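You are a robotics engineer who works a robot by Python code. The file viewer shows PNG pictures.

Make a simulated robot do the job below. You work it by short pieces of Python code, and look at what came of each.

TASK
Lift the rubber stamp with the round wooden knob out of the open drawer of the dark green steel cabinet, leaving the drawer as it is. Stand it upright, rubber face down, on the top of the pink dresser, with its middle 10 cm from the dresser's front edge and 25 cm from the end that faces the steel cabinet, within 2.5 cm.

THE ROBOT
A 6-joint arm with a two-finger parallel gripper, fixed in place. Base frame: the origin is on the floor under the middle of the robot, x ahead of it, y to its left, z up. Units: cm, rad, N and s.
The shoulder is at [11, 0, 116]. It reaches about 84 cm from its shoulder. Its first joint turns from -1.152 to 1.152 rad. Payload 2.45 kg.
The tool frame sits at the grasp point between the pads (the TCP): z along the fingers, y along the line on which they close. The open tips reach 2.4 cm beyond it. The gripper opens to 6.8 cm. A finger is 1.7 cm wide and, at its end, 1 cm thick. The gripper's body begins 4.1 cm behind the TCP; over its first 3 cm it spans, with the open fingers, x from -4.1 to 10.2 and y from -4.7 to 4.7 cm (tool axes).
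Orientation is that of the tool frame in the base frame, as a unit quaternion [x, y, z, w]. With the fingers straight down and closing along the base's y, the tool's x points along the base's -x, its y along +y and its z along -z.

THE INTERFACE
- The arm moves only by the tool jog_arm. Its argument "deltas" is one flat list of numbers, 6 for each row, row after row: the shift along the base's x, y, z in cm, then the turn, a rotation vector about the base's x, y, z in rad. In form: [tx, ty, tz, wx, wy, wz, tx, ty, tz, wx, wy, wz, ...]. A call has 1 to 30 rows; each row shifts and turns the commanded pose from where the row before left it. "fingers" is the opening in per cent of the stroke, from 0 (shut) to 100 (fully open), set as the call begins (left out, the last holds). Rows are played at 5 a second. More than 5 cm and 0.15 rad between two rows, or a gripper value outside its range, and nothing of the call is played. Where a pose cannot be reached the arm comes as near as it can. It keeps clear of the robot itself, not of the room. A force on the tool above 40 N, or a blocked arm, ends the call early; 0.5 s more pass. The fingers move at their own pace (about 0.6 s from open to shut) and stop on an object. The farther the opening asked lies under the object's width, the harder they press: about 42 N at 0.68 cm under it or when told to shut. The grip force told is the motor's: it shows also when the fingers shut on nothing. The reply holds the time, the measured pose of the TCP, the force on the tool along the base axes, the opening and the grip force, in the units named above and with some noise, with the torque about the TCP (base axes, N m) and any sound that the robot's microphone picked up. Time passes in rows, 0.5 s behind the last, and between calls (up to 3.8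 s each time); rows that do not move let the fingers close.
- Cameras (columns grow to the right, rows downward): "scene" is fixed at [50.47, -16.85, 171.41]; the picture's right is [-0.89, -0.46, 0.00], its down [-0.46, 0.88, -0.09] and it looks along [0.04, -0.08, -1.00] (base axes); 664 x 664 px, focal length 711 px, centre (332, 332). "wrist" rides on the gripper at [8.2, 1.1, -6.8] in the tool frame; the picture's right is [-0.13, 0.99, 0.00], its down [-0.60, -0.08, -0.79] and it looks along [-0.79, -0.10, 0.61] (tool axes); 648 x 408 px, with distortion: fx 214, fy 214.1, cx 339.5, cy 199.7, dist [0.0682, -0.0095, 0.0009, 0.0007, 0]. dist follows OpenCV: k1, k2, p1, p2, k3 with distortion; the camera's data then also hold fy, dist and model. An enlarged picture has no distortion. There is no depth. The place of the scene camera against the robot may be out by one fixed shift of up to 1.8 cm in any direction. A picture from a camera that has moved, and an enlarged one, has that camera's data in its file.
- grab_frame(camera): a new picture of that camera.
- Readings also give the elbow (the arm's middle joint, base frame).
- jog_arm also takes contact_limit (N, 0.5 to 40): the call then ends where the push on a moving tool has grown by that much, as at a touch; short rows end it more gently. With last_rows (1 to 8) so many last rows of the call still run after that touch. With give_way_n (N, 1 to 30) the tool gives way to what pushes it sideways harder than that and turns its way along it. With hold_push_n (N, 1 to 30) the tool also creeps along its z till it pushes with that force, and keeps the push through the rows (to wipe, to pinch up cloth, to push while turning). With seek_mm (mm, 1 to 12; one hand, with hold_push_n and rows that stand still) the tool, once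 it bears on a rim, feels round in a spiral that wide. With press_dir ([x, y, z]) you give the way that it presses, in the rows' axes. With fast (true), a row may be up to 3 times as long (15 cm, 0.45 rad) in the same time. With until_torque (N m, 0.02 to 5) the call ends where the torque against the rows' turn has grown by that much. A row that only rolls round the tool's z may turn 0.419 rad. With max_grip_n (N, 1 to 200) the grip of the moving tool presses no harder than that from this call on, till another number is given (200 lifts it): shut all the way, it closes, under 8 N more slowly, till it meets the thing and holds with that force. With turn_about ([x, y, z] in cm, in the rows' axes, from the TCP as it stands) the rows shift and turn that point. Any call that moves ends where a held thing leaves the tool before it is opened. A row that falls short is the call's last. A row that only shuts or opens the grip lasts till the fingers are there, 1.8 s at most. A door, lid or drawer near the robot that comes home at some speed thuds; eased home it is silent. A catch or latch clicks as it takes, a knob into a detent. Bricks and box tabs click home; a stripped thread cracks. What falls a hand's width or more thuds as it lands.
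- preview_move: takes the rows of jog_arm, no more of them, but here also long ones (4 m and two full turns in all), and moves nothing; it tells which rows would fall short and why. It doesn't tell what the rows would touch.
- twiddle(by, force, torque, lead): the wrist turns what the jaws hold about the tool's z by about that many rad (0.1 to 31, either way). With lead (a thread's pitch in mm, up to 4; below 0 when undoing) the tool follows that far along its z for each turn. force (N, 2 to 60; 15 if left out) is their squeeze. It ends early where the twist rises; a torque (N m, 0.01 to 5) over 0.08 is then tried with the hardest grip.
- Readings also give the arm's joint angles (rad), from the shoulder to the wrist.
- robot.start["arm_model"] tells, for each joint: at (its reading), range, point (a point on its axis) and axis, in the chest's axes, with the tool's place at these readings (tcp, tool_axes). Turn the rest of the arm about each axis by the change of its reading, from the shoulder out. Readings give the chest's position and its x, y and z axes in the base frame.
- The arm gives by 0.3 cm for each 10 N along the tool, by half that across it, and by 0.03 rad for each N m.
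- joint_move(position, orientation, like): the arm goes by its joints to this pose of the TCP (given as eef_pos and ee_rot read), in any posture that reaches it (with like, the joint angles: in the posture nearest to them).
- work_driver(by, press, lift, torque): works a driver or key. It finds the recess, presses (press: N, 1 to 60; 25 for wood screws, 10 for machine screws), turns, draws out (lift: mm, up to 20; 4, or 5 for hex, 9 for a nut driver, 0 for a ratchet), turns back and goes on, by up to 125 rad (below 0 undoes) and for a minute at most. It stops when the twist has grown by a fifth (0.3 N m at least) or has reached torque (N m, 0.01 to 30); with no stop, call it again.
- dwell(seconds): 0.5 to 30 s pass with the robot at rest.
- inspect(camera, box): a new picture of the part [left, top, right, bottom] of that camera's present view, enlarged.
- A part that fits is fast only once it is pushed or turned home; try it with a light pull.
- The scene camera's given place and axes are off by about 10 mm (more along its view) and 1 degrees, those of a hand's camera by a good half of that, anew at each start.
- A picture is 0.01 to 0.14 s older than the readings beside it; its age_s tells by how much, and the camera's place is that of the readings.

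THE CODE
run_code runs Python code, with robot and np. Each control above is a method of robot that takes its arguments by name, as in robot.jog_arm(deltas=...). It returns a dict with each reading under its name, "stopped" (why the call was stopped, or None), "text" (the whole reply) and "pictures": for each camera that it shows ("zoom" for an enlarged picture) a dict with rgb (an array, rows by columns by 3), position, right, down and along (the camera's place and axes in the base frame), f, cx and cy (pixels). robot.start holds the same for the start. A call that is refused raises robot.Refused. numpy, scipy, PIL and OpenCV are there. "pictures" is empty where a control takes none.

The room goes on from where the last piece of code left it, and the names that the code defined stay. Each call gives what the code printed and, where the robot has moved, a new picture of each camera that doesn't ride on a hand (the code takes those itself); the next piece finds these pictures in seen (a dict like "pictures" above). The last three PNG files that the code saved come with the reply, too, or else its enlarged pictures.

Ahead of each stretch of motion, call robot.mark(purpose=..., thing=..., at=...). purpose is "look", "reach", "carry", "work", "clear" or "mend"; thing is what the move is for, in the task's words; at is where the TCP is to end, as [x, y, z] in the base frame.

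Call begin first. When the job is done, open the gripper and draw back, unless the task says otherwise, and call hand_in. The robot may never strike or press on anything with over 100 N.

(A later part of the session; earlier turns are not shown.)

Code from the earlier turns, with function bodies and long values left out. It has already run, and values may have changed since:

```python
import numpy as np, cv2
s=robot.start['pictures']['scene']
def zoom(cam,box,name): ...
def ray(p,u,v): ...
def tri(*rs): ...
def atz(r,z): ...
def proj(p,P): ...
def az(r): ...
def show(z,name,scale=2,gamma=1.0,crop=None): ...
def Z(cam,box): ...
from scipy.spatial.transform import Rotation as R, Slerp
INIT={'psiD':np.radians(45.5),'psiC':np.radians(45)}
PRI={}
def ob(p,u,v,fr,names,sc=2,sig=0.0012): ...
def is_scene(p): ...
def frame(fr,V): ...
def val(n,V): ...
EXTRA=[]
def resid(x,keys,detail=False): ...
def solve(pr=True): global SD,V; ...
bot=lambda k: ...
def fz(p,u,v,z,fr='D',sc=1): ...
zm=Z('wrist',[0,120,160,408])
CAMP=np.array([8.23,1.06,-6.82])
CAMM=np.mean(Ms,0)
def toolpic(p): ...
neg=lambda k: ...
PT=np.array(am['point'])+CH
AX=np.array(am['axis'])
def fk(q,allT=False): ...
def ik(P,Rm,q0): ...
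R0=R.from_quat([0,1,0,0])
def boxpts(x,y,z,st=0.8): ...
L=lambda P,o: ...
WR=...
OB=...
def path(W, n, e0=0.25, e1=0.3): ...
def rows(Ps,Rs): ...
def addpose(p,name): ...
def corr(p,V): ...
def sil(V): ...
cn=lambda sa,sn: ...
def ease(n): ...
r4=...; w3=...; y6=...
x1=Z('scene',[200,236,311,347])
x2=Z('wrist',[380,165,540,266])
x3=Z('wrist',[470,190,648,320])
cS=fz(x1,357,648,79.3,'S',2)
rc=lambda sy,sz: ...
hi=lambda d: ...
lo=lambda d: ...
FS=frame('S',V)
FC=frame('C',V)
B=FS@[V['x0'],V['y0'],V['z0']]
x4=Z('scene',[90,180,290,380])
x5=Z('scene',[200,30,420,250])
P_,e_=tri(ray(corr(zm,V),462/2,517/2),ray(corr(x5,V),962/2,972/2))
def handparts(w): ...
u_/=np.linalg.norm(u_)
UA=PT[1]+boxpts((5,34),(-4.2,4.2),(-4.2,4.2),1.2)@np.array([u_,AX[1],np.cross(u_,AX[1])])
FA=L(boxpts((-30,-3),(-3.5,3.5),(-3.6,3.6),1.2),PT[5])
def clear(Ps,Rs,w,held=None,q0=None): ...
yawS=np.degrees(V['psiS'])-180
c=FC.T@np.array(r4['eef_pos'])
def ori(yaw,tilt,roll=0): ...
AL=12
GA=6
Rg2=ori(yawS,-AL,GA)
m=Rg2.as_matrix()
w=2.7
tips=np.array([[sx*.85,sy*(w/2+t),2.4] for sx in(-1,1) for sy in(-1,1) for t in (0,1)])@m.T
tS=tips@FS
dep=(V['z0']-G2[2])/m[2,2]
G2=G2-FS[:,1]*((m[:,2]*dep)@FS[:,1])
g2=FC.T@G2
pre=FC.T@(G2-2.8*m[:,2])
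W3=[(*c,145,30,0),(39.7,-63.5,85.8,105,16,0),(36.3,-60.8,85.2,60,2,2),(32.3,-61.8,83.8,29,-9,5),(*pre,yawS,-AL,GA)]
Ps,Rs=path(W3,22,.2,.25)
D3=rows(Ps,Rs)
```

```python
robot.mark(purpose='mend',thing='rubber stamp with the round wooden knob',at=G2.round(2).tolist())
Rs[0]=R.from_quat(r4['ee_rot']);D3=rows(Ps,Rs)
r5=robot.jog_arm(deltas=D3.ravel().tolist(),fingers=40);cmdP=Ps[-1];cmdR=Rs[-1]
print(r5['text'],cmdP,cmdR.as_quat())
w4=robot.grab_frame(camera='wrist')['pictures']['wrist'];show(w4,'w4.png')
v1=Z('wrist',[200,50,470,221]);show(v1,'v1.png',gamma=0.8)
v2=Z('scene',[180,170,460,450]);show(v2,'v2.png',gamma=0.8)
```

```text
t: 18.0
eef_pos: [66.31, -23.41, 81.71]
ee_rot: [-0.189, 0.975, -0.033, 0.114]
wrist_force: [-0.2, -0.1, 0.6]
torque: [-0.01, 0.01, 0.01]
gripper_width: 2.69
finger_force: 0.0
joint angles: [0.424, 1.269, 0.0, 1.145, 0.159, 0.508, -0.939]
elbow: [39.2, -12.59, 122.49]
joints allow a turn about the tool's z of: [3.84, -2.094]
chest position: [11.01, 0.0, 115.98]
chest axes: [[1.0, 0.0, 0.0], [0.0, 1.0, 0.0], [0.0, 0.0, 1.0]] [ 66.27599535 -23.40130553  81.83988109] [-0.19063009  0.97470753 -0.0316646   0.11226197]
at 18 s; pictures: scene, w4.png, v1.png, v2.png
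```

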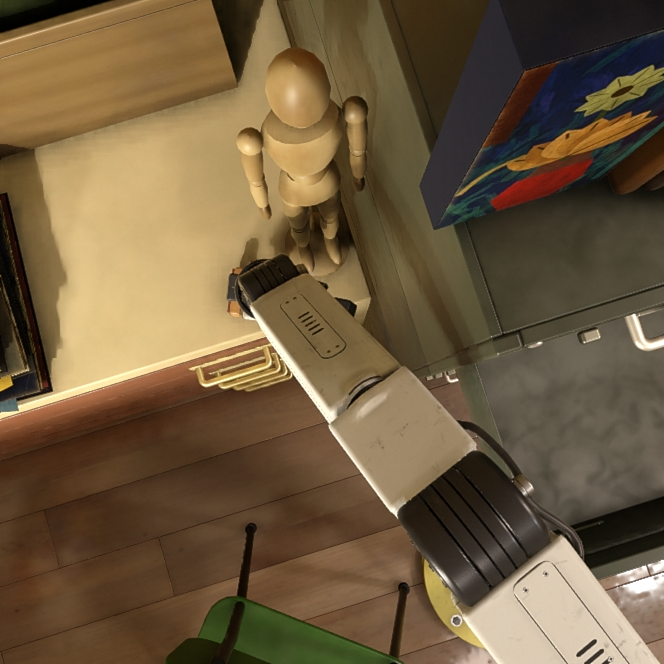

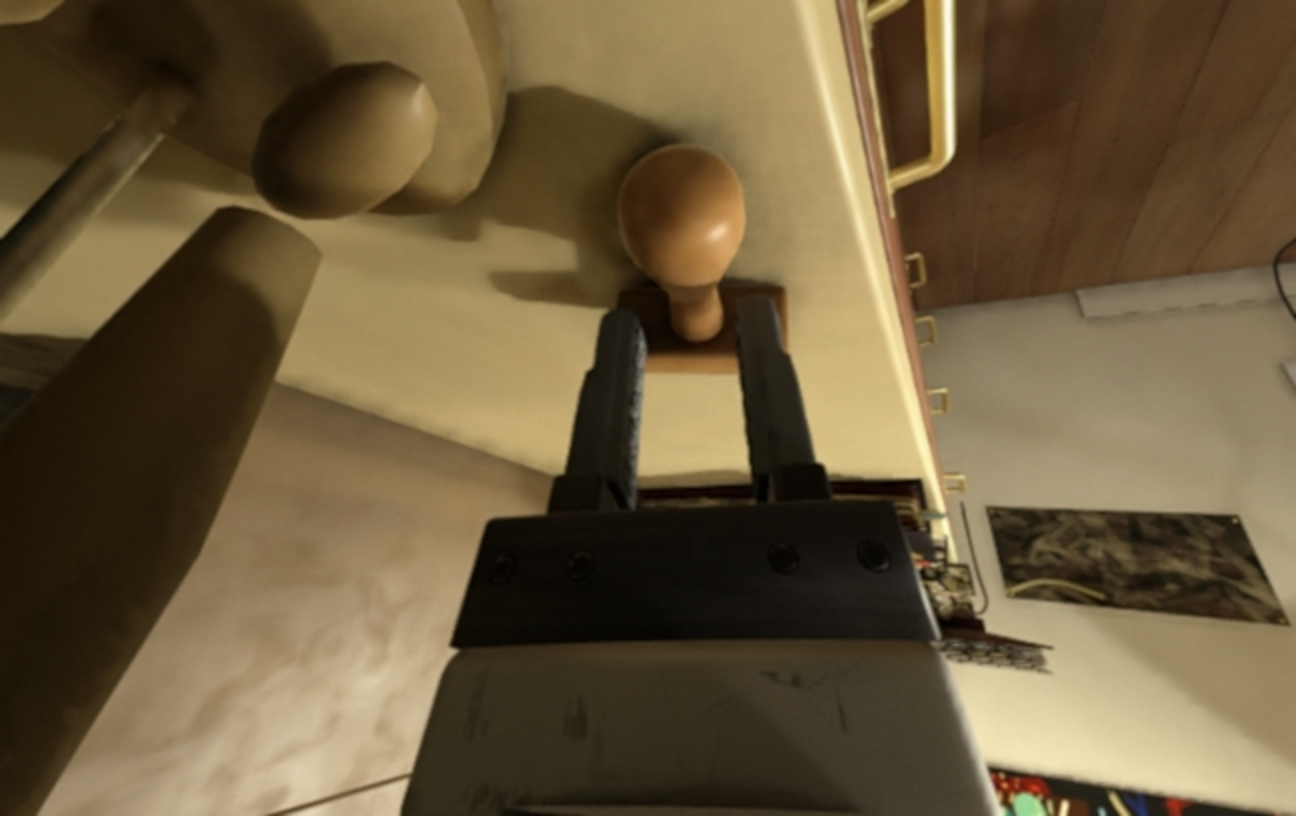

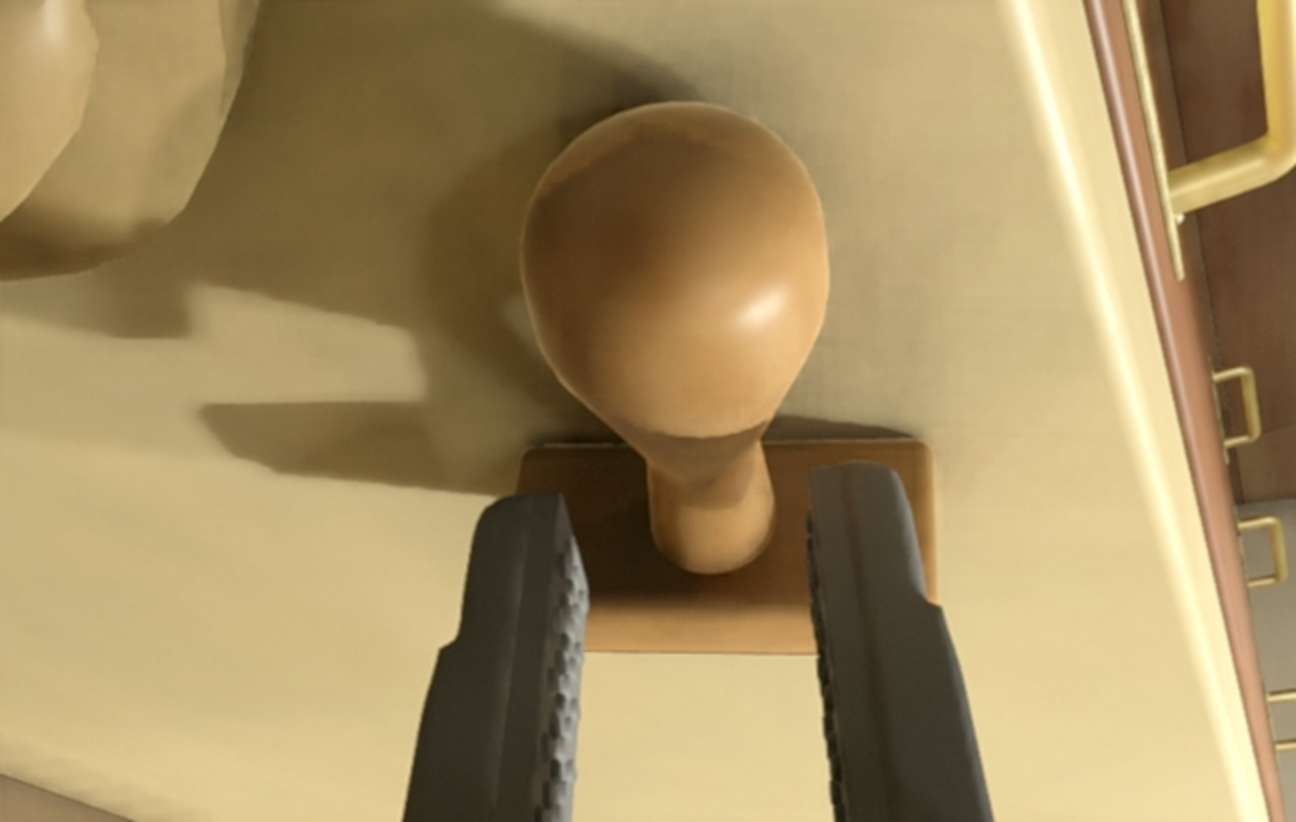

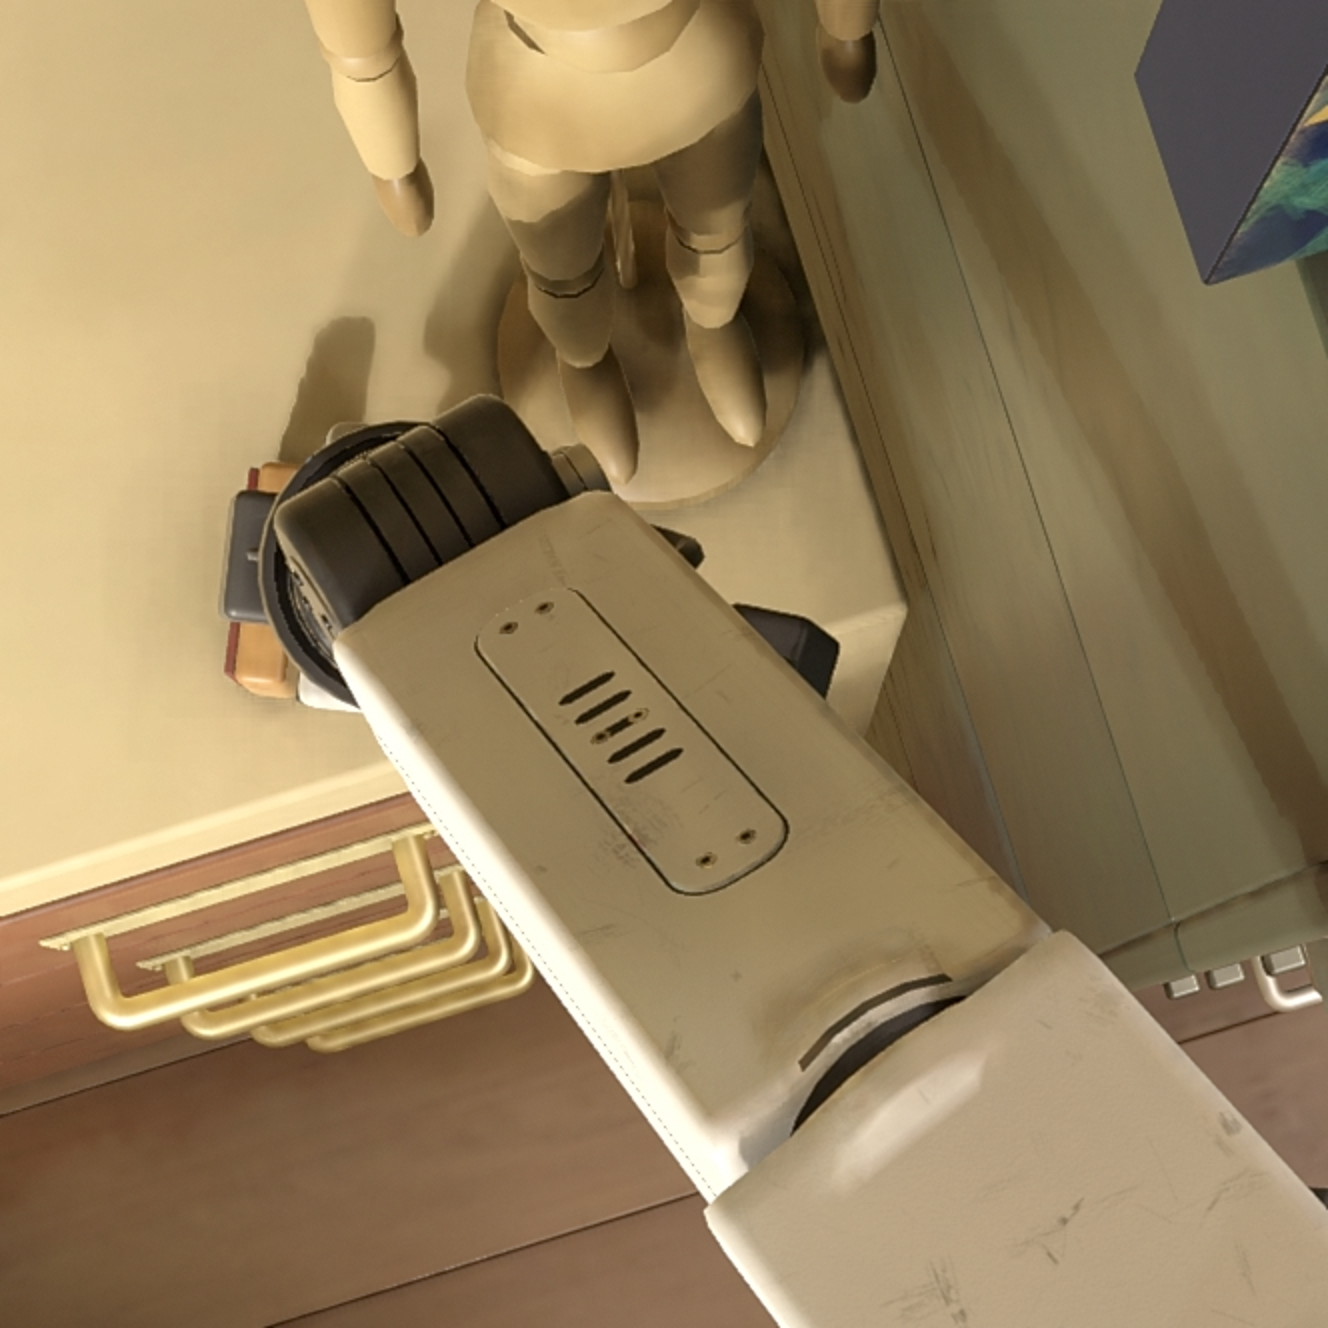

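```python
addpose(w4,'H')
x1m=lambda d:(lambda V:V['x1']-d)
for uv in [(560,446),(880,440)]: ob(v1,*uv,'S',(x1m(.09),None,lo(.09)),sig=.004)
for uv in [(600,651),(800,653)]: ob(v1,*uv,'S',((lambda V:V['x0']+.28+.12),None,hi(.05)),sig=.004)
ob(v1,936,520,'S',(x1m(.25),(lambda V:V['y0']-V['wl']),None),sig=.003);ob(v1,518,480,'S',(x1m(.22),(lambda V:V['y0']+V['wl']),None),sig=.003)
ob(v1,1181,280,'D',('aP1','nP','zp1'),sig=.004);ob(v1,1084,0,'D',(None,'nF','zO'),sig=.003);ob(v1,1268,820,'D',(None,'nF','zO'),sig=.003)
solve(False);print({k:(round(V[k],2),round(SD[k],2)) for k in ('x0','x1','y0','z0','zT','aE','nF','psiS')})
FS=frame('S',V);FD=frame('D',V);FC=frame('C',V)
Rn=R.from_quat(r5['ee_rot'])
for h in (0,1.45): print(h,Rn.inv().apply(FS@[V['x1']+h,V['y0'],V['z0']]-r5['eef_pos']))
m=Rg2.as_matrix();tS=tips@FS
G2n=FS@[V['x1']+0.42-tS[:,0].min(),V['y0'],V['zT']+0.12-tS[:,2].min()]
dep=(V['z0']-G2n[2])/m[2,2];G2n=G2n-FS[:,1]*((m[:,2]*dep)@FS[:,1]);print(G2,G2n,dep)
# plan of the later carry
held=(np.vstack([boxpts((V['x0'],V['x1']),(V['y0']-3.1,V['y0']+3.1),(V['z0']-1.54,V['z0']+1.54)),boxpts((V['x1']+3.5,V['xt']),(V['y0']-1.5,V['y0']+1.5),(V['z0']-1.5,V['z0']+1.5))])@FS.T-G2n)@m
face=m.T@(FS@[V['x0'],V['y0'],V['z0']]-G2n);eT=m.T@FS[:,0];print('face in tool',face,eT)
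TG=FD@[V['aE']+25,V['nF']-10,V['zT']]
for yp in (122,126,130,135):
    Rp=ori(yp,77);TP=TG-Rp.apply(face);print(yp,TP.round(2),Rp.apply(eT).round(3));clear([TP],[Rp],1.7,q0=[.1,1.6,0,.7,-1.9,.9,-.9])
Rp=ori(128,77);TP=TG-Rp.apply(face);tp=FC.T@TP;g2=FC.T@G2n
W4=[(*g2,yawS,-AL,GA),(g2[0]+1.4,g2[1]+.8,81.6,25,-9,5),(37.5,-62.8,83,52,4,2),(40.8,-64.6,83.6,92,27,0),(tp[0],tp[1]+1.2,83,120,58,0),(tp[0],tp[1],tp[2]+1.5,128,77,0)]
Ps4,Rs4=path(W4,26,.2,.25);clear(Ps4,Rs4,1.7,held,q0=r5['joint angles']);D4=rows(Ps4,Rs4);print(np.linalg.norm(D4[:,:3],axis=1).max(),np.linalg.norm(D4[:,3:],axis=1).max())
```

```text
cost 29.352344294995458
{'x0': (np.float64(-57.03), np.float64(0.22)), 'x1': (np.float64(-55.36), np.float64(0.22)), 'y0': (np.float64(46.5), np.float64(0.26)), 'z0': (np.float64(77.8), np.float64(0.1)), 'zT': (np.float64(76.22), np.float64(0.11)), 'aE': (np.float64(16.44), np.float64(0.12)), 'nF': (np.float64(-59.09), np.float64(0.08)), 'psiS': (np.float64(3.52), np.float64(0.0))}
0 [-1.42258828  0.08260824  4.32250297]
1.45 [-0.00507347  0.07542151  4.01737985]
[ 66.92256471 -23.45429951  79.11607131] [ 66.89838523 -23.40829474  79.09122368] 1.3286727943084455
face in tool [-3.07790557  0.00368354  1.98250601] [ 0.9781725  -0.00117065 -0.2077912 ]
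122 [ 77.46 -18.68  79.66] [ 0.01  -0.014  1.   ]
0 [ 41.9 -67.8  79.7] [ 0.07  1.89  0.    0.36 -1.81  0.94 -0.88] 0.0 0.3 body-dresser | 2.1 fing-dresser | 2.6 rail-dresser | 4.3 upper-panel | 5.6 upper-side
126 [ 77.39 -18.73  79.66] [ 0.011 -0.014  1.   ]
0 [ 41.8 -67.8  79.7] [ 0.08  1.8   0.    0.55 -1.95  0.91 -0.74] 0.0 0.3 body-dresser | 2.1 fing-dresser | 2.6 rail-dresser | 4.0 upper-panel | 5.4 upper-fwall
130 [ 77.32 -18.79  79.66] [ 0.012 -0.013  1.   ]
0 [ 41.7 -67.8  79.7] [ 0.1   1.75  0.    0.67 -2.07  0.89 -0.64] 0.0 0.3 body-dresser | 2.1 fing-dresser | 2.6 rail-dresser | 3.7 upper-panel | 5.1 upper-fwall
135 [ 77.24 -18.86  79.66] [ 0.013 -0.012  1.   ]
0 [ 41.6 -67.8  79.7] [ 0.12  1.71  0.    0.77 -2.23  0.86 -0.52] 0.0 0.3 body-dresser | 2.1 fing-dresser | 2.6 rail-dresser | 3.3 upper-panel | 4.7 upper-fwall
0 [ 31.1 -63.7  79.1] [ 0.42  1.36  0.    1.05  0.15  0.52 -0.93] 0.0 0.0 held-dresser | 0.1 fing-dresser | 0.5 held-mbase | 1.9 wrist-mlegs | 2.3 body-mlegs
1 [ 31.2 -63.6  79.4] [ 0.42  1.35  0.    1.05  0.15  0.53 -0.93] 0.0 0.3 held-dresser | 0.5 fing-dresser | 0.6 held-mbase | 2.1 wrist-mlegs | 2.3 wrist-mtop
2 [ 31.6 -63.3  80.3] [ 0.41  1.33  0.    1.06  0.13  0.55 -0.92] 0.0 1.1 held-dresser | 1.1 held-mbase | 1.3 fing-dresser | 1.6 wrist-mtop | 2.6 wrist-mlegs
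3 [ 32.4 -63.   81.5] [ 0.39  1.31  0.    1.06  0.1   0.6  -0.91] 0.0 1.3 wrist-mtop | 1.8 held-mbase | 2.2 held-dresser | 2.6 fing-dresser | 2.8 wrist-mlegs
4 [ 33.3 -62.6  82.5] [ 0.37  1.3   0.    1.04  0.07  0.67 -0.91] 0.0 1.5 wrist-mtop | 2.6 held-mbase | 3.1 held-dresser | 3.2 wrist-mlegs | 3.6 fing-dresser
5 [ 34.4 -62.5  83.1] [ 0.35  1.32  0.    0.97  0.04  0.75 -0.95] 0.0 1.9 wrist-mtop | 3.5 held-dresser | 3.7 held-mbase | 3.8 wrist-mlegs | 4.2 upper-panel
6 [ 35.5 -62.5  83.3] [ 0.32  1.35  0.    0.89 -0.    0.84 -1.01] 0.0 2.6 wrist-mtop | 3.5 held-dresser | 3.5 upper-panel | 4.5 fing-dresser | 4.8 held-mbase
7 [ 36.6 -62.6  83.2] [ 0.3   1.41  0.    0.78 -0.05  0.93 -1.07] 0.0 2.5 upper-panel | 3.2 held-dresser | 4.0 cam-mlegs | 4.0 wrist-mtop | 4.4 fing-dresser
8 [ 37.5 -62.8  83. ] [ 0.27  1.47  0.    0.66 -0.09  1.01 -1.13] 0.0 1.4 upper-panel | 2.9 held-dresser | 3.4 cam-mlegs | 4.2 fing-dresser | 5.4 cam-mtop
9 [ 38.3 -63.   82.9] [ 0.25  1.53  0.    0.53 -0.14  1.09 -1.2 ] 0.0 0.9 upper-panel | 2.7 held-dresser | 3.9 cam-mlegs | 4.1 fing-dresser | 4.4 upper-side
10 [ 39.  -63.3  82.9] [ 0.23  1.6   0.    0.4  -0.19  1.17 -1.27] 0.0 1.3 upper-panel | 2.5 held-dresser | 3.6 upper-fwall | 3.6 upper-side | 4.1 fing-dresser
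11 [ 39.5 -63.5  83. ] [ 0.21  1.72  0.    0.17 -0.25  1.27 -1.36] 0.01 1.7 upper-panel | 2.5 held-dresser | 3.0 upper-fwall | 3.0 upper-side | 4.2 fing-dresser
12 [ 40.  -63.8  83.2] [ 0.19  1.72  0.    0.17 -0.31  1.26 -1.43] 0.16 2.1 upper-panel | 2.5 held-dresser | 3.4 upper-fwall | 3.4 upper-side | 4.4 fing-dresser
13 [ 40.3 -64.1  83.3] [ 0.17  1.73  0.    0.17 -0.38  1.24 -1.49] 0.13 2.4 upper-panel | 2.6 held-dresser | 3.7 upper-side | 3.8 upper-fwall | 4.5 fing-dresser
14 [ 40.6 -64.4  83.5] [ 0.15  1.69  0.    0.25 -0.46  1.18 -1.53] 0.0 2.7 held-dresser | 2.7 upper-panel | 4.1 upper-fwall | 4.1 upper-side | 4.7 fing-dresser
15 [ 40.9 -64.7  83.6] [ 0.14  1.62  0.    0.4  -0.56  1.08 -1.52] 0.0 2.8 held-dresser | 3.0 upper-panel | 4.9 fing-dresser | 4.9 upper-fwall | 4.9 upper-side
16 [ 41.1 -65.   83.7] [ 0.12  1.57  0.    0.52 -0.67  0.99 -1.49] 0.0 2.8 held-dresser | 3.4 upper-panel | 5.0 fing-dresser | 5.2 wrist-books | 5.6 upper-side
17 [ 41.3 -65.3  83.8] [ 0.11  1.54  0.    0.61 -0.82  0.91 -1.44] 0.0 2.9 held-dresser | 3.6 upper-panel | 5.1 fing-dresser | 5.9 wrist-books | 6.3 upper-fwall
18 [ 41.5 -65.6  83.7] [ 0.1   1.52  0.    0.7  -0.99  0.84 -1.35] 0.0 2.8 held-dresser | 3.8 upper-panel | 5.1 fing-dresser | 6.6 wrist-books | 6.7 upper-fwall
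19 [ 41.6 -66.   83.5] [ 0.09  1.51  0.    0.76 -1.18  0.79 -1.22] 0.0 2.8 held-dresser | 4.0 upper-panel | 5.1 fing-dresser | 6.5 wrist-books | 6.9 body-dresser
20 [ 41.7 -66.3  83.2] [ 0.09  1.52  0.    0.81 -1.39  0.77 -1.08] 0.0 2.6 held-dresser | 4.0 upper-panel | 4.9 fing-dresser | 6.1 body-dresser | 6.7 wrist-books
21 [ 41.8 -66.7  82.8] [ 0.08  1.54  0.    0.82 -1.59  0.78 -0.94] 0.0 2.4 held-dresser | 4.1 upper-panel | 4.7 fing-dresser | 5.1 body-dresser | 6.6 upper-side
22 [ 41.8 -67.   82.3] [ 0.09  1.58  0.    0.81 -1.76  0.81 -0.83] 0.0 2.1 held-dresser | 4.1 body-dresser | 4.1 upper-panel | 4.3 fing-dresser | 6.2 rail-dresser
23 [ 41.8 -67.3  81.9] [ 0.09  1.62  0.    0.79 -1.88  0.85 -0.74] 0.0 1.8 held-dresser | 3.2 body-dresser | 4.0 fing-dresser | 4.0 upper-panel | 5.3 rail-dresser
24 [ 41.8 -67.6  81.5] [ 0.09  1.67  0.    0.75 -1.97  0.88 -0.69] 0.0 1.6 held-dresser | 2.4 body-dresser | 3.8 fing-dresser | 3.9 upper-panel | 4.7 rail-dresser
25 [ 41.8 -67.7  81.2] [ 0.09  1.7   0.    0.72 -2.01  0.9  -0.67] 0.0 1.5 held-dresser | 2.0 body-dresser | 3.6 fing-dresser | 3.9 upper-panel | 4.2 rail-dresser
26 [ 41.8 -67.8  81.2] [ 0.09  1.71  0.    0.71 -2.03  0.91 -0.66] 0.0 1.4 held-dresser | 1.8 body-dresser | 3.6 fing-dresser | 3.9 upper-panel | 4.1 rail-dresser
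1.4502320597322211 0.12666983318404712
at 18 s; pictures: none, as the robot has not moved
```

```python
robot.mark(purpose='mend',thing='rubber stamp with the round wooden knob',at=G2n.round(2).tolist())
d=G2n-(np.array(r5['eef_pos'])+cmdP)/2
r6=robot.jog_arm(deltas=np.outer(ease(6),np.r_[d,0,0,0]).ravel().tolist(),contact_limit=4);cmdP=cmdP+d
print(r6['text'])
Rn=R.from_quat(r6['ee_rot'])
for h in (0,1.45): print(h,Rn.inv().apply(FS@[V['x1']+h,V['y0'],V['z0']]-r6['eef_pos']))
v3=Z('wrist',[200,90,470,261]);show(v3,'v3.png',gamma=0.6)
print(2*proj(corr(v3,V),FS@[V['x1'],V['y0'],V['z0']+.87]),2*proj(corr(v3,V),FS@[V['x1']+4.45,V['y0'],V['z0']+.05]))
```

```text
t: 19.7
eef_pos: [66.79, -23.46, 79.11]
ee_rot: [-0.19, 0.975, -0.033, 0.114]
wrist_force: [0.2, -0.2, 0.1]
torque: [0.0, -0.01, 0.03]
gripper_width: 2.69
finger_force: 0.6
joint angles: [0.421, 1.351, 0.0, 1.059, 0.155, 0.513, -0.934]
elbow: [39.68, -13.08, 120.16]
joints allow a turn about the tool's z of: [3.84, -2.094]
chest position: [11.01, 0.0, 115.98]
chest axes: [[1.0, 0.0, 0.0], [0.0, 1.0, 0.0], [0.0, 0.0, 1.0]]
0 [-1.55337501  0.01950725  1.6821153 ]
1.45 [-0.13586908  0.01515249  1.37689737]
[708.65620828 520.11352372] [668.95498992 226.46829656]
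at 20 s; pictures: scene, v3.png
```

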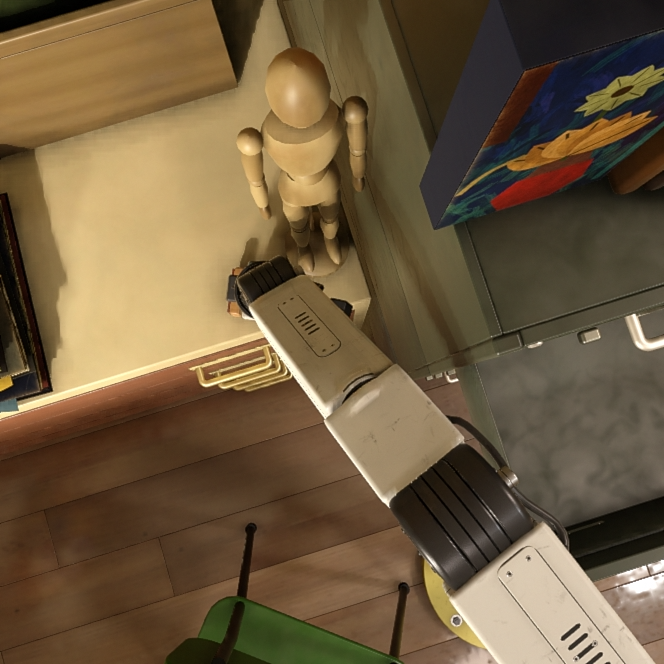

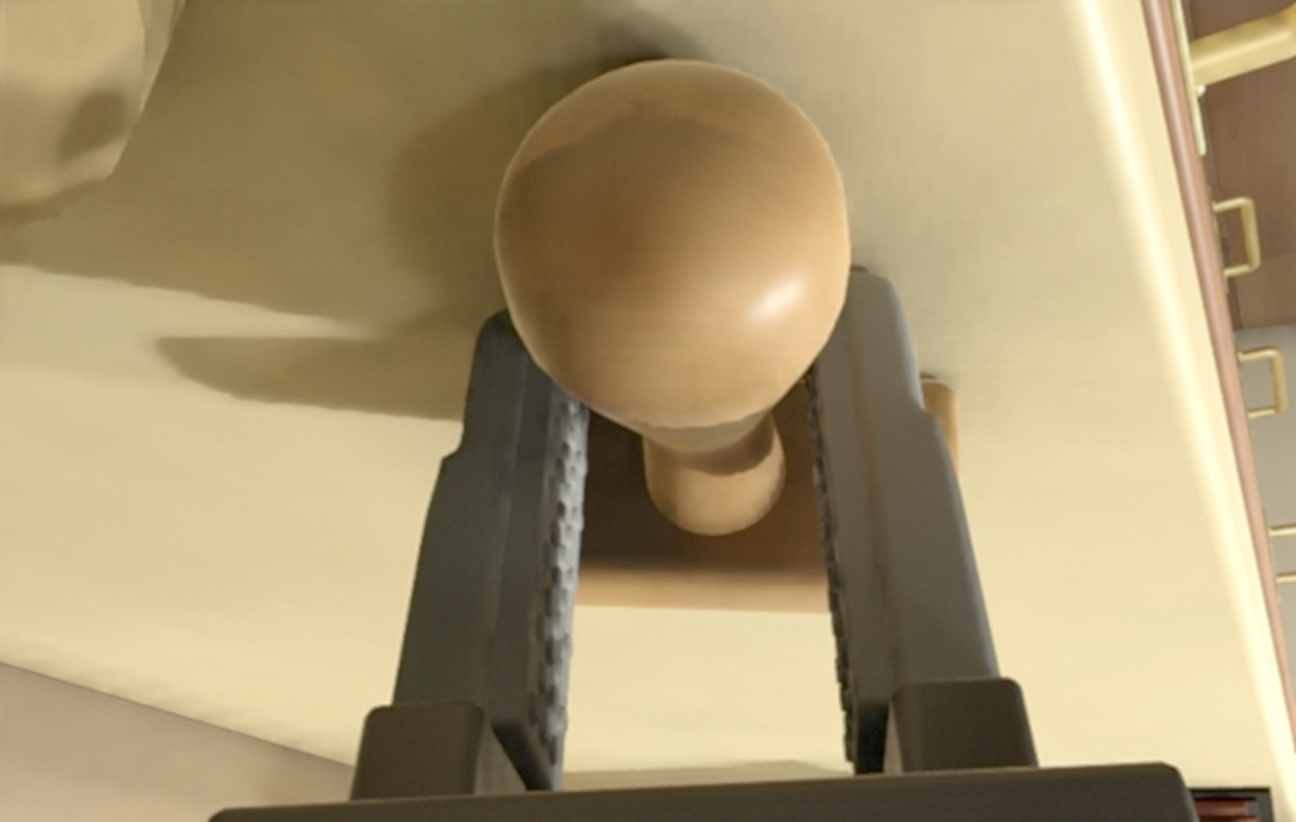

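```python
d=-0.2*FS[:,0]
robot.mark(purpose='mend',thing='rubber stamp with the round wooden knob',at=(cmdP+d).round(2).tolist())
r7=robot.jog_arm(deltas=[*d,0,0,0]+[0]*18,fingers=0,max_grip_n=28);cmdP=cmdP+d
print(r7['text'])
v4=Z('wrist',[200,90,470,261]);show(v4,'v4.png',gamma=0.6)
Rn=R.from_quat(r7['ee_rot']);face=Rn.inv().apply(FS@[V['x0'],V['y0'],V['z0']]-r7['eef_pos']);eT=Rn.inv().apply(FS[:,0]);print(face,eT)
Rp=ori(130,76.5);TP=TG-Rp.apply(face);tp=FC.T@TP;g2=FC.T@cmdP;print(TP,Rp.apply(eT))
W4=[(*g2,yawS,-AL,GA),(g2[0]+1.5,g2[1]+1.0,81.7,25,-9,5),(37.0,-61.7,85.6,52,4,2),(39.8,-63,86.2,92,28,0),(tp[0]-.3,tp[1]+1.8,84.2,121,58,0),(tp[0],tp[1],tp[2]+1.6,130,76.5,0)]
Ps4,Rs4=path(W4,25,.2,.25);clear(Ps4,Rs4,1.7,held,q0=r7['joint angles']);D4=rows(Ps4,Rs4);print(np.linalg.norm(D4[:,:3],axis=1).max(),np.linalg.norm(D4[:,3:],axis=1).max())
print(robot.preview_move(deltas=D4.ravel().tolist())['text'])
```

```text
t: 20.6
eef_pos: [67.09, -23.46, 79.19]
ee_rot: [-0.19, 0.975, -0.033, 0.114]
wrist_force: [-0.3, -0.4, -1.0]
mean force: [0.05, -0.02, 0.27]
torque: [0.03, -0.03, -0.03]
gripper_width: 1.69
finger_force: 24.9
joint angles: [0.417, 1.356, 0.0, 1.047, 0.152, 0.518, -0.927]
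elbow: [39.88, -12.87, 119.82]
joints allow a turn about the tool's z of: [3.84, -2.094]
chest position: [11.01, 0.0, 115.98]
chest axes: [[1.0, 0.0, 0.0], [0.0, 1.0, 0.0], [0.0, 0.0, 1.0]]
[-2.89840002  0.14193336  2.0409486 ] [ 0.97759029 -0.00300328 -0.21049512]
[ 77.38147531 -18.64400903  79.50989786] [ 0.01742852 -0.01609823  0.99971851]
0 [ 31.2 -63.8  79.2] [ 0.42  1.36  0.    1.04  0.15  0.52 -0.93] 0.0 0.1 held-dresser | 0.2 fing-dresser | 0.6 held-mbase | 2.0 wrist-mlegs | 2.3 body-mlegs
1 [ 31.4 -63.6  79.5] [ 0.41  1.35  0.    1.04  0.15  0.53 -0.92] 0.0 0.4 held-dresser | 0.5 fing-dresser | 0.8 held-mbase | 2.2 wrist-mtop | 2.3 wrist-mlegs
2 [ 31.9 -63.3  80.4] [ 0.4   1.33  0.    1.06  0.13  0.56 -0.91] 0.0 1.2 held-dresser | 1.4 held-mbase | 1.5 fing-dresser | 1.5 wrist-mtop | 2.7 wrist-mlegs
3 [ 32.7 -62.8  81.7] [ 0.38  1.3   0.    1.06  0.1   0.61 -0.9 ] 0.0 1.7 wrist-mtop | 2.2 held-mbase | 2.4 held-dresser | 2.8 fing-dresser | 3.1 wrist-mlegs
4 [ 33.7 -62.3  83. ] [ 0.36  1.29  0.    1.05  0.06  0.67 -0.91] 0.0 1.9 wrist-mtop | 3.1 held-mbase | 3.5 held-dresser | 3.5 wrist-mlegs | 4.0 body-mtop
5 [ 34.7 -61.9  84.1] [ 0.34  1.28  0.    1.01  0.03  0.76 -0.96] 0.0 2.3 wrist-mtop | 4.4 held-dresser | 4.4 held-mbase | 4.4 wrist-mlegs | 4.7 body-mtop
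6 [ 35.6 -61.8  84.8] [ 0.31  1.3   0.    0.95 -0.01  0.84 -1.02] 0.0 3.2 wrist-mtop | 4.6 upper-panel | 5.0 held-dresser | 5.6 cam-mlegs | 5.6 held-mbase
7 [ 36.5 -61.7  85.3] [ 0.29  1.32  0.    0.89 -0.06  0.91 -1.08] 0.0 4.2 upper-panel | 4.6 cam-mlegs | 4.6 wrist-mtop | 4.7 cam-mtop | 5.3 held-dresser
8 [ 37.2 -61.7  85.7] [ 0.26  1.34  0.    0.83 -0.11  0.97 -1.14] 0.0 3.8 upper-panel | 4.0 cam-mlegs | 4.1 cam-mtop | 5.5 held-dresser | 5.9 wrist-mtop
9 [ 37.8 -61.8  86. ] [ 0.24  1.37  0.    0.77 -0.17  1.02 -1.2 ] 0.0 3.4 upper-panel | 4.0 cam-mtop | 4.1 cam-mlegs | 5.6 held-dresser | 7.2 fing-dresser
10 [ 38.3 -61.9  86.1] [ 0.22  1.39  0.    0.73 -0.24  1.06 -1.26] 0.0 3.2 upper-panel | 4.1 cam-mtop | 5.0 cam-mlegs | 5.7 held-dresser | 7.3 fing-dresser
11 [ 38.7 -62.1  86.2] [ 0.2   1.4   0.    0.71 -0.31  1.07 -1.32] 0.0 3.2 upper-panel | 4.3 cam-mtop | 5.6 held-dresser | 6.0 cam-mlegs | 7.3 upper-fwall
12 [ 39.1 -62.3  86.3] [ 0.18  1.41  0.    0.71 -0.4   1.06 -1.37] 0.0 3.4 upper-panel | 4.7 cam-mtop | 5.6 held-dresser | 6.8 cam-mlegs | 7.4 upper-fwall
13 [ 39.5 -62.6  86.3] [ 0.16  1.41  0.    0.72 -0.49  1.03 -1.4 ] 0.0 3.7 upper-panel | 5.5 cam-mtop | 5.5 held-dresser | 7.1 wrist-books | 7.5 fing-dresser
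14 [ 39.8 -63.   86.2] [ 0.14  1.4   0.    0.75 -0.59  0.98 -1.41] 0.0 4.0 upper-panel | 5.3 held-dresser | 6.5 wrist-books | 6.6 cam-mtop | 7.4 fing-dresser
15 [ 40.2 -63.4  86.1] [ 0.12  1.4   0.    0.79 -0.71  0.93 -1.39] 0.0 4.3 upper-panel | 5.2 held-dresser | 6.6 wrist-books | 7.4 fing-dresser | 7.8 cam-mtop
16 [ 40.5 -63.9  85.9] [ 0.11  1.4   0.    0.83 -0.86  0.87 -1.35] 0.0 4.5 upper-panel | 5.0 held-dresser | 7.1 wrist-books | 7.3 fing-dresser | 8.3 upper-fwall
17 [ 40.9 -64.4  85.7] [ 0.09  1.4   0.    0.88 -1.02  0.81 -1.27] 0.0 4.7 upper-panel | 4.8 held-dresser | 7.1 fing-dresser | 7.2 wrist-books | 8.4 body-books
18 [ 41.2 -64.9  85.3] [ 0.09  1.41  0.    0.91 -1.22  0.77 -1.16] 0.0 4.5 held-dresser | 4.7 upper-panel | 6.8 fing-dresser | 7.0 wrist-books | 8.3 upper-fwall
19 [ 41.4 -65.5  84.7] [ 0.08  1.43  0.    0.93 -1.43  0.76 -1.03] 0.0 4.1 held-dresser | 4.5 upper-panel | 6.4 fing-dresser | 7.4 wrist-books | 7.6 body-dresser
20 [ 41.6 -66.1  84. ] [ 0.08  1.47  0.    0.92 -1.63  0.76 -0.9 ] 0.0 3.5 held-dresser | 4.3 upper-panel | 5.8 fing-dresser | 6.3 body-dresser | 7.5 upper-fwall
21 [ 41.7 -66.6  83.1] [ 0.09  1.53  0.    0.9  -1.8   0.79 -0.79] 0.0 2.8 held-dresser | 4.0 upper-panel | 4.9 body-dresser | 5.1 fing-dresser | 6.8 upper-fwall
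22 [ 41.8 -67.1  82.3] [ 0.09  1.58  0.    0.85 -1.93  0.83 -0.7 ] 0.0 2.2 held-dresser | 3.7 body-dresser | 4.0 upper-panel | 4.4 fing-dresser | 5.8 rail-dresser
23 [ 41.8 -67.4  81.7] [ 0.09  1.64  0.    0.8  -2.01  0.86 -0.65] 0.0 1.8 held-dresser | 2.7 body-dresser | 3.9 fing-dresser | 3.9 upper-panel | 4.9 rail-dresser
24 [ 41.9 -67.6  81.3] [ 0.1   1.67  0.    0.76 -2.06  0.88 -0.63] 0.0 1.5 held-dresser | 2.1 body-dresser | 3.6 fing-dresser | 3.8 upper-panel | 4.3 rail-dresser
25 [ 41.9 -67.7  81.1] [ 0.1   1.69  0.    0.75 -2.08  0.89 -0.62] 0.0 1.4 held-dresser | 1.8 body-dresser | 3.5 fing-dresser | 3.8 upper-panel | 4.1 rail-dresser
1.7054172225187734 0.13252248428658464
every row is in reach
at 21 s; pictures: scene, v4.png
```

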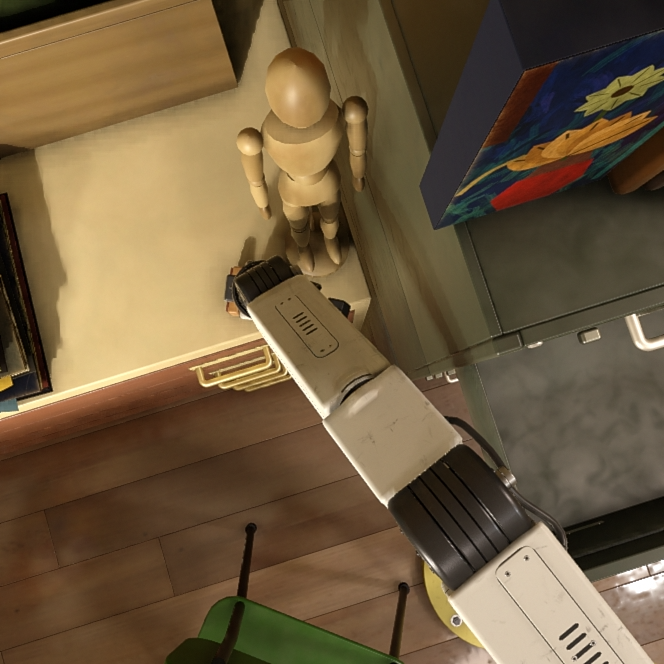

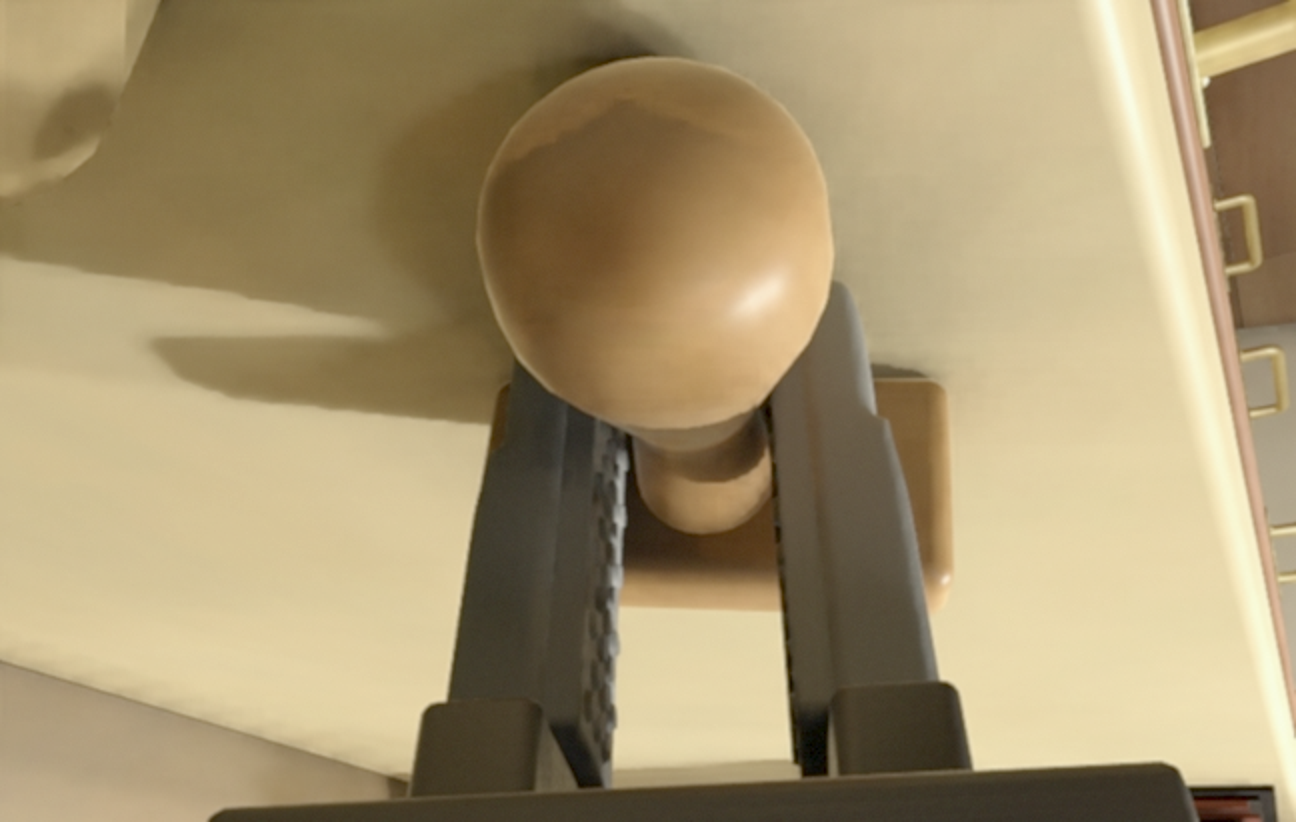

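```python
robot.mark(purpose='mend',thing='rubber stamp with the round wooden knob',at=TP.round(2).tolist())
wa=(g2[0]+1.4,g2[1]+0.7,81.5,24,-10,5)
Pa,Ra=path([(*g2,yawS,-AL,GA),wa],3,.4,.4)
r8=robot.jog_arm(deltas=rows(Pa,Ra).ravel().tolist());cmdP=Pa[-1];cmdR=Ra[-1]
print(r8['text'])
v5=Z('wrist',[200,90,470,261]);show(v5,'v5.png',gamma=0.6)
```

```text
t: 21.6
eef_pos: [67.44, -22.01, 81.59]
ee_rot: [-0.212, 0.972, -0.023, 0.097]
wrist_force: [-0.1, 1.1, -0.9]
torque: [-0.01, 0.0, 0.0]
gripper_width: 1.69
finger_force: 24.7
joint angles: [0.391, 1.307, 0.0, 1.065, 0.127, 0.586, -0.92]
elbow: [39.98, -12.14, 121.55]
joints allow a turn about the tool's z of: [3.84, -2.094]
chest position: [11.01, 0.0, 115.98]
chest axes: [[1.0, 0.0, 0.0], [0.0, 1.0, 0.0], [0.0, 0.0, 1.0]]
at 22 s; pictures: scene, v5.png
```

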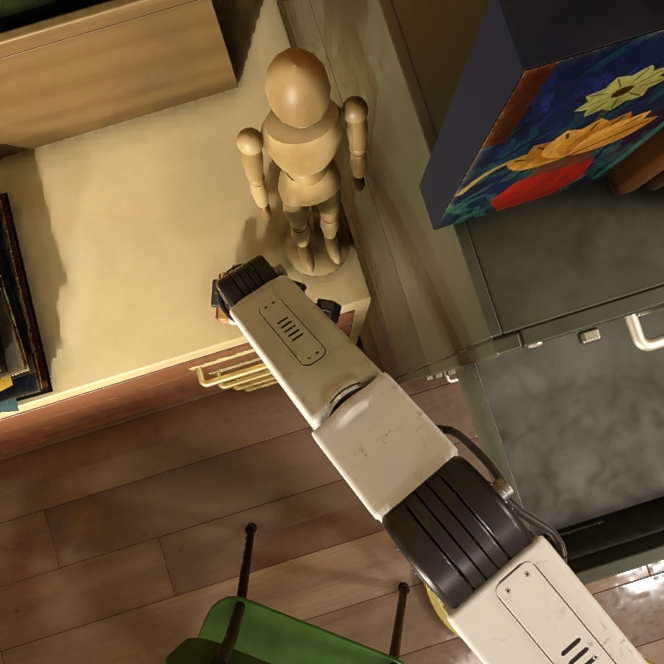

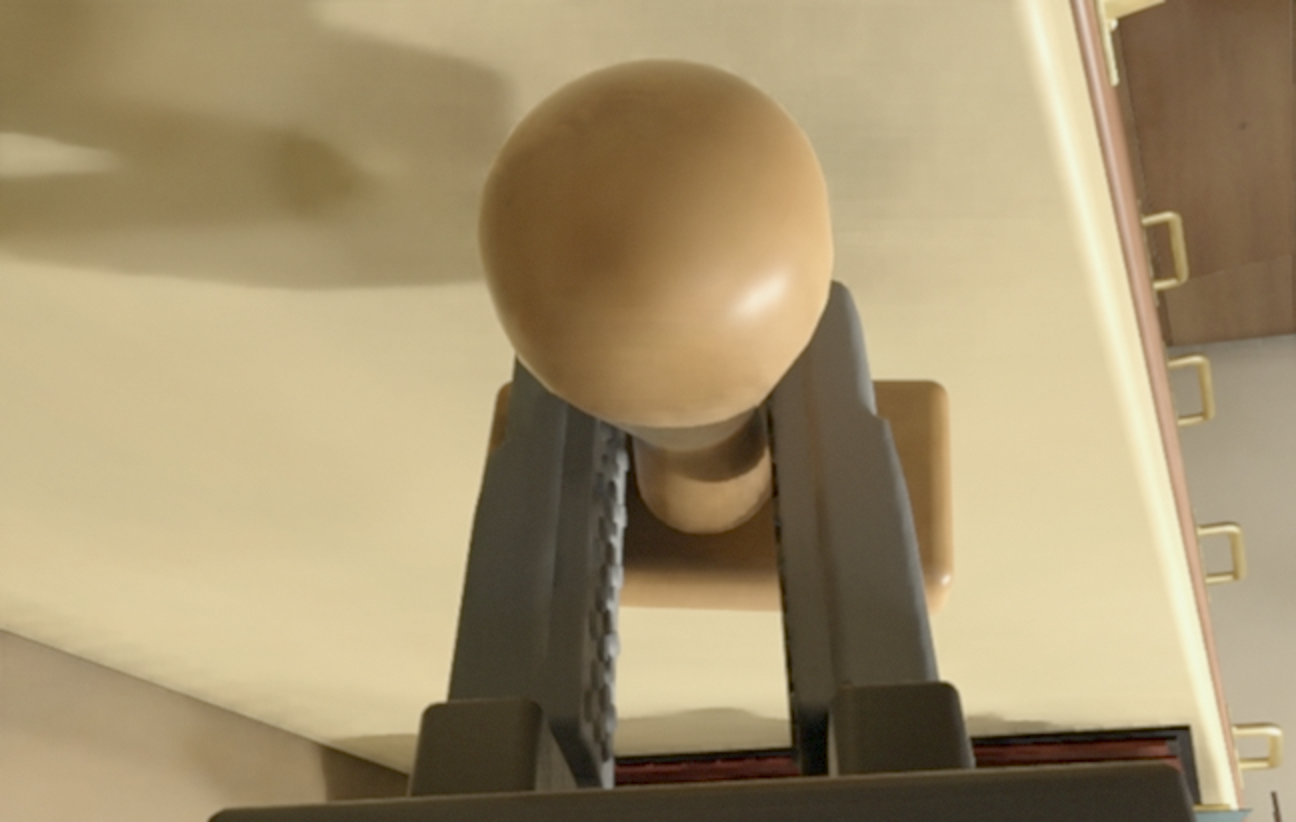

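```python
face[1]=0.05
TP=TG-Rp.apply(face);tp=FC.T@TP
W4=[wa,(36.8,-62.2,85.0,50,3,2),(39.6,-63.5,85.8,92,27,0),(tp[0]-.3,tp[1]+1.7,84.0,121,58,0),(tp[0],tp[1],tp[2]+1.4,130,76.5,0)]
Ps4,Rs4=path(W4,23,.18,.25);D4=rows(Ps4,Rs4);mx=np.linalg.norm(D4[:,3:],axis=1).max();print(mx)
import io,contextlib
buf=io.StringIO()
q=np.array(r8['joint angles']);qs=[]
for P,Rr in zip(Ps4,Rs4):
    q,e=ik(P,Rr.as_matrix(),q);qs.append(q)
qs=np.array(qs);print('least elbow bend',qs[:,3].min())
pv=robot.preview_move(deltas=D4.ravel().tolist())['text'];print(pv)
if 'every row is in reach' in pv and mx<0.15 and qs[:,3].min()>0.5:
    robot.mark(purpose='carry',thing='rubber stamp with the round wooden knob',at=TP.round(2).tolist())
    r9=robot.jog_arm(deltas=D4.ravel().tolist());cmdP=Ps4[-1];cmdR=Rs4[-1]
    print(r9['text'],cmdP,cmdR.as_quat())
    w5=robot.grab_frame(camera='wrist')['pictures']['wrist'];show(w5,'w5.png')
    v6=Z('wrist',[200,90,470,261]);show(v6,'v6.png',gamma=0.8)
    v7=Z('scene',[90,230,250,390]);show(v7,'v7.png')
```

```text
0.1345477184683178
least elbow bend 0.6570281876663713
every row is in reach
t: 26.7
eef_pos: [77.48, -18.87, 80.95]
ee_rot: [0.712, -0.332, 0.562, 0.261]
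wrist_force: [0.2, -0.7, -0.3]
torque: [-0.01, 0.02, 0.01]
gripper_width: 1.71
finger_force: 24.3
joint angles: [0.103, 1.693, 0.0, 0.738, -2.079, 0.887, -0.625]
elbow: [41.9, -3.41, 109.44]
joints allow a turn about the tool's z of: [3.491, -2.269]
chest position: [11.01, 0.0, 115.98]
chest axes: [[1.0, 0.0, 0.0], [0.0, 1.0, 0.0], [0.0, 0.0, 1.0]] [ 77.31105027 -18.70310266  80.90989786] [-0.71173885  0.33188928 -0.56108967 -0.26164041]
at 27 s; pictures: scene, w5.png, v6.png, v7.png
```

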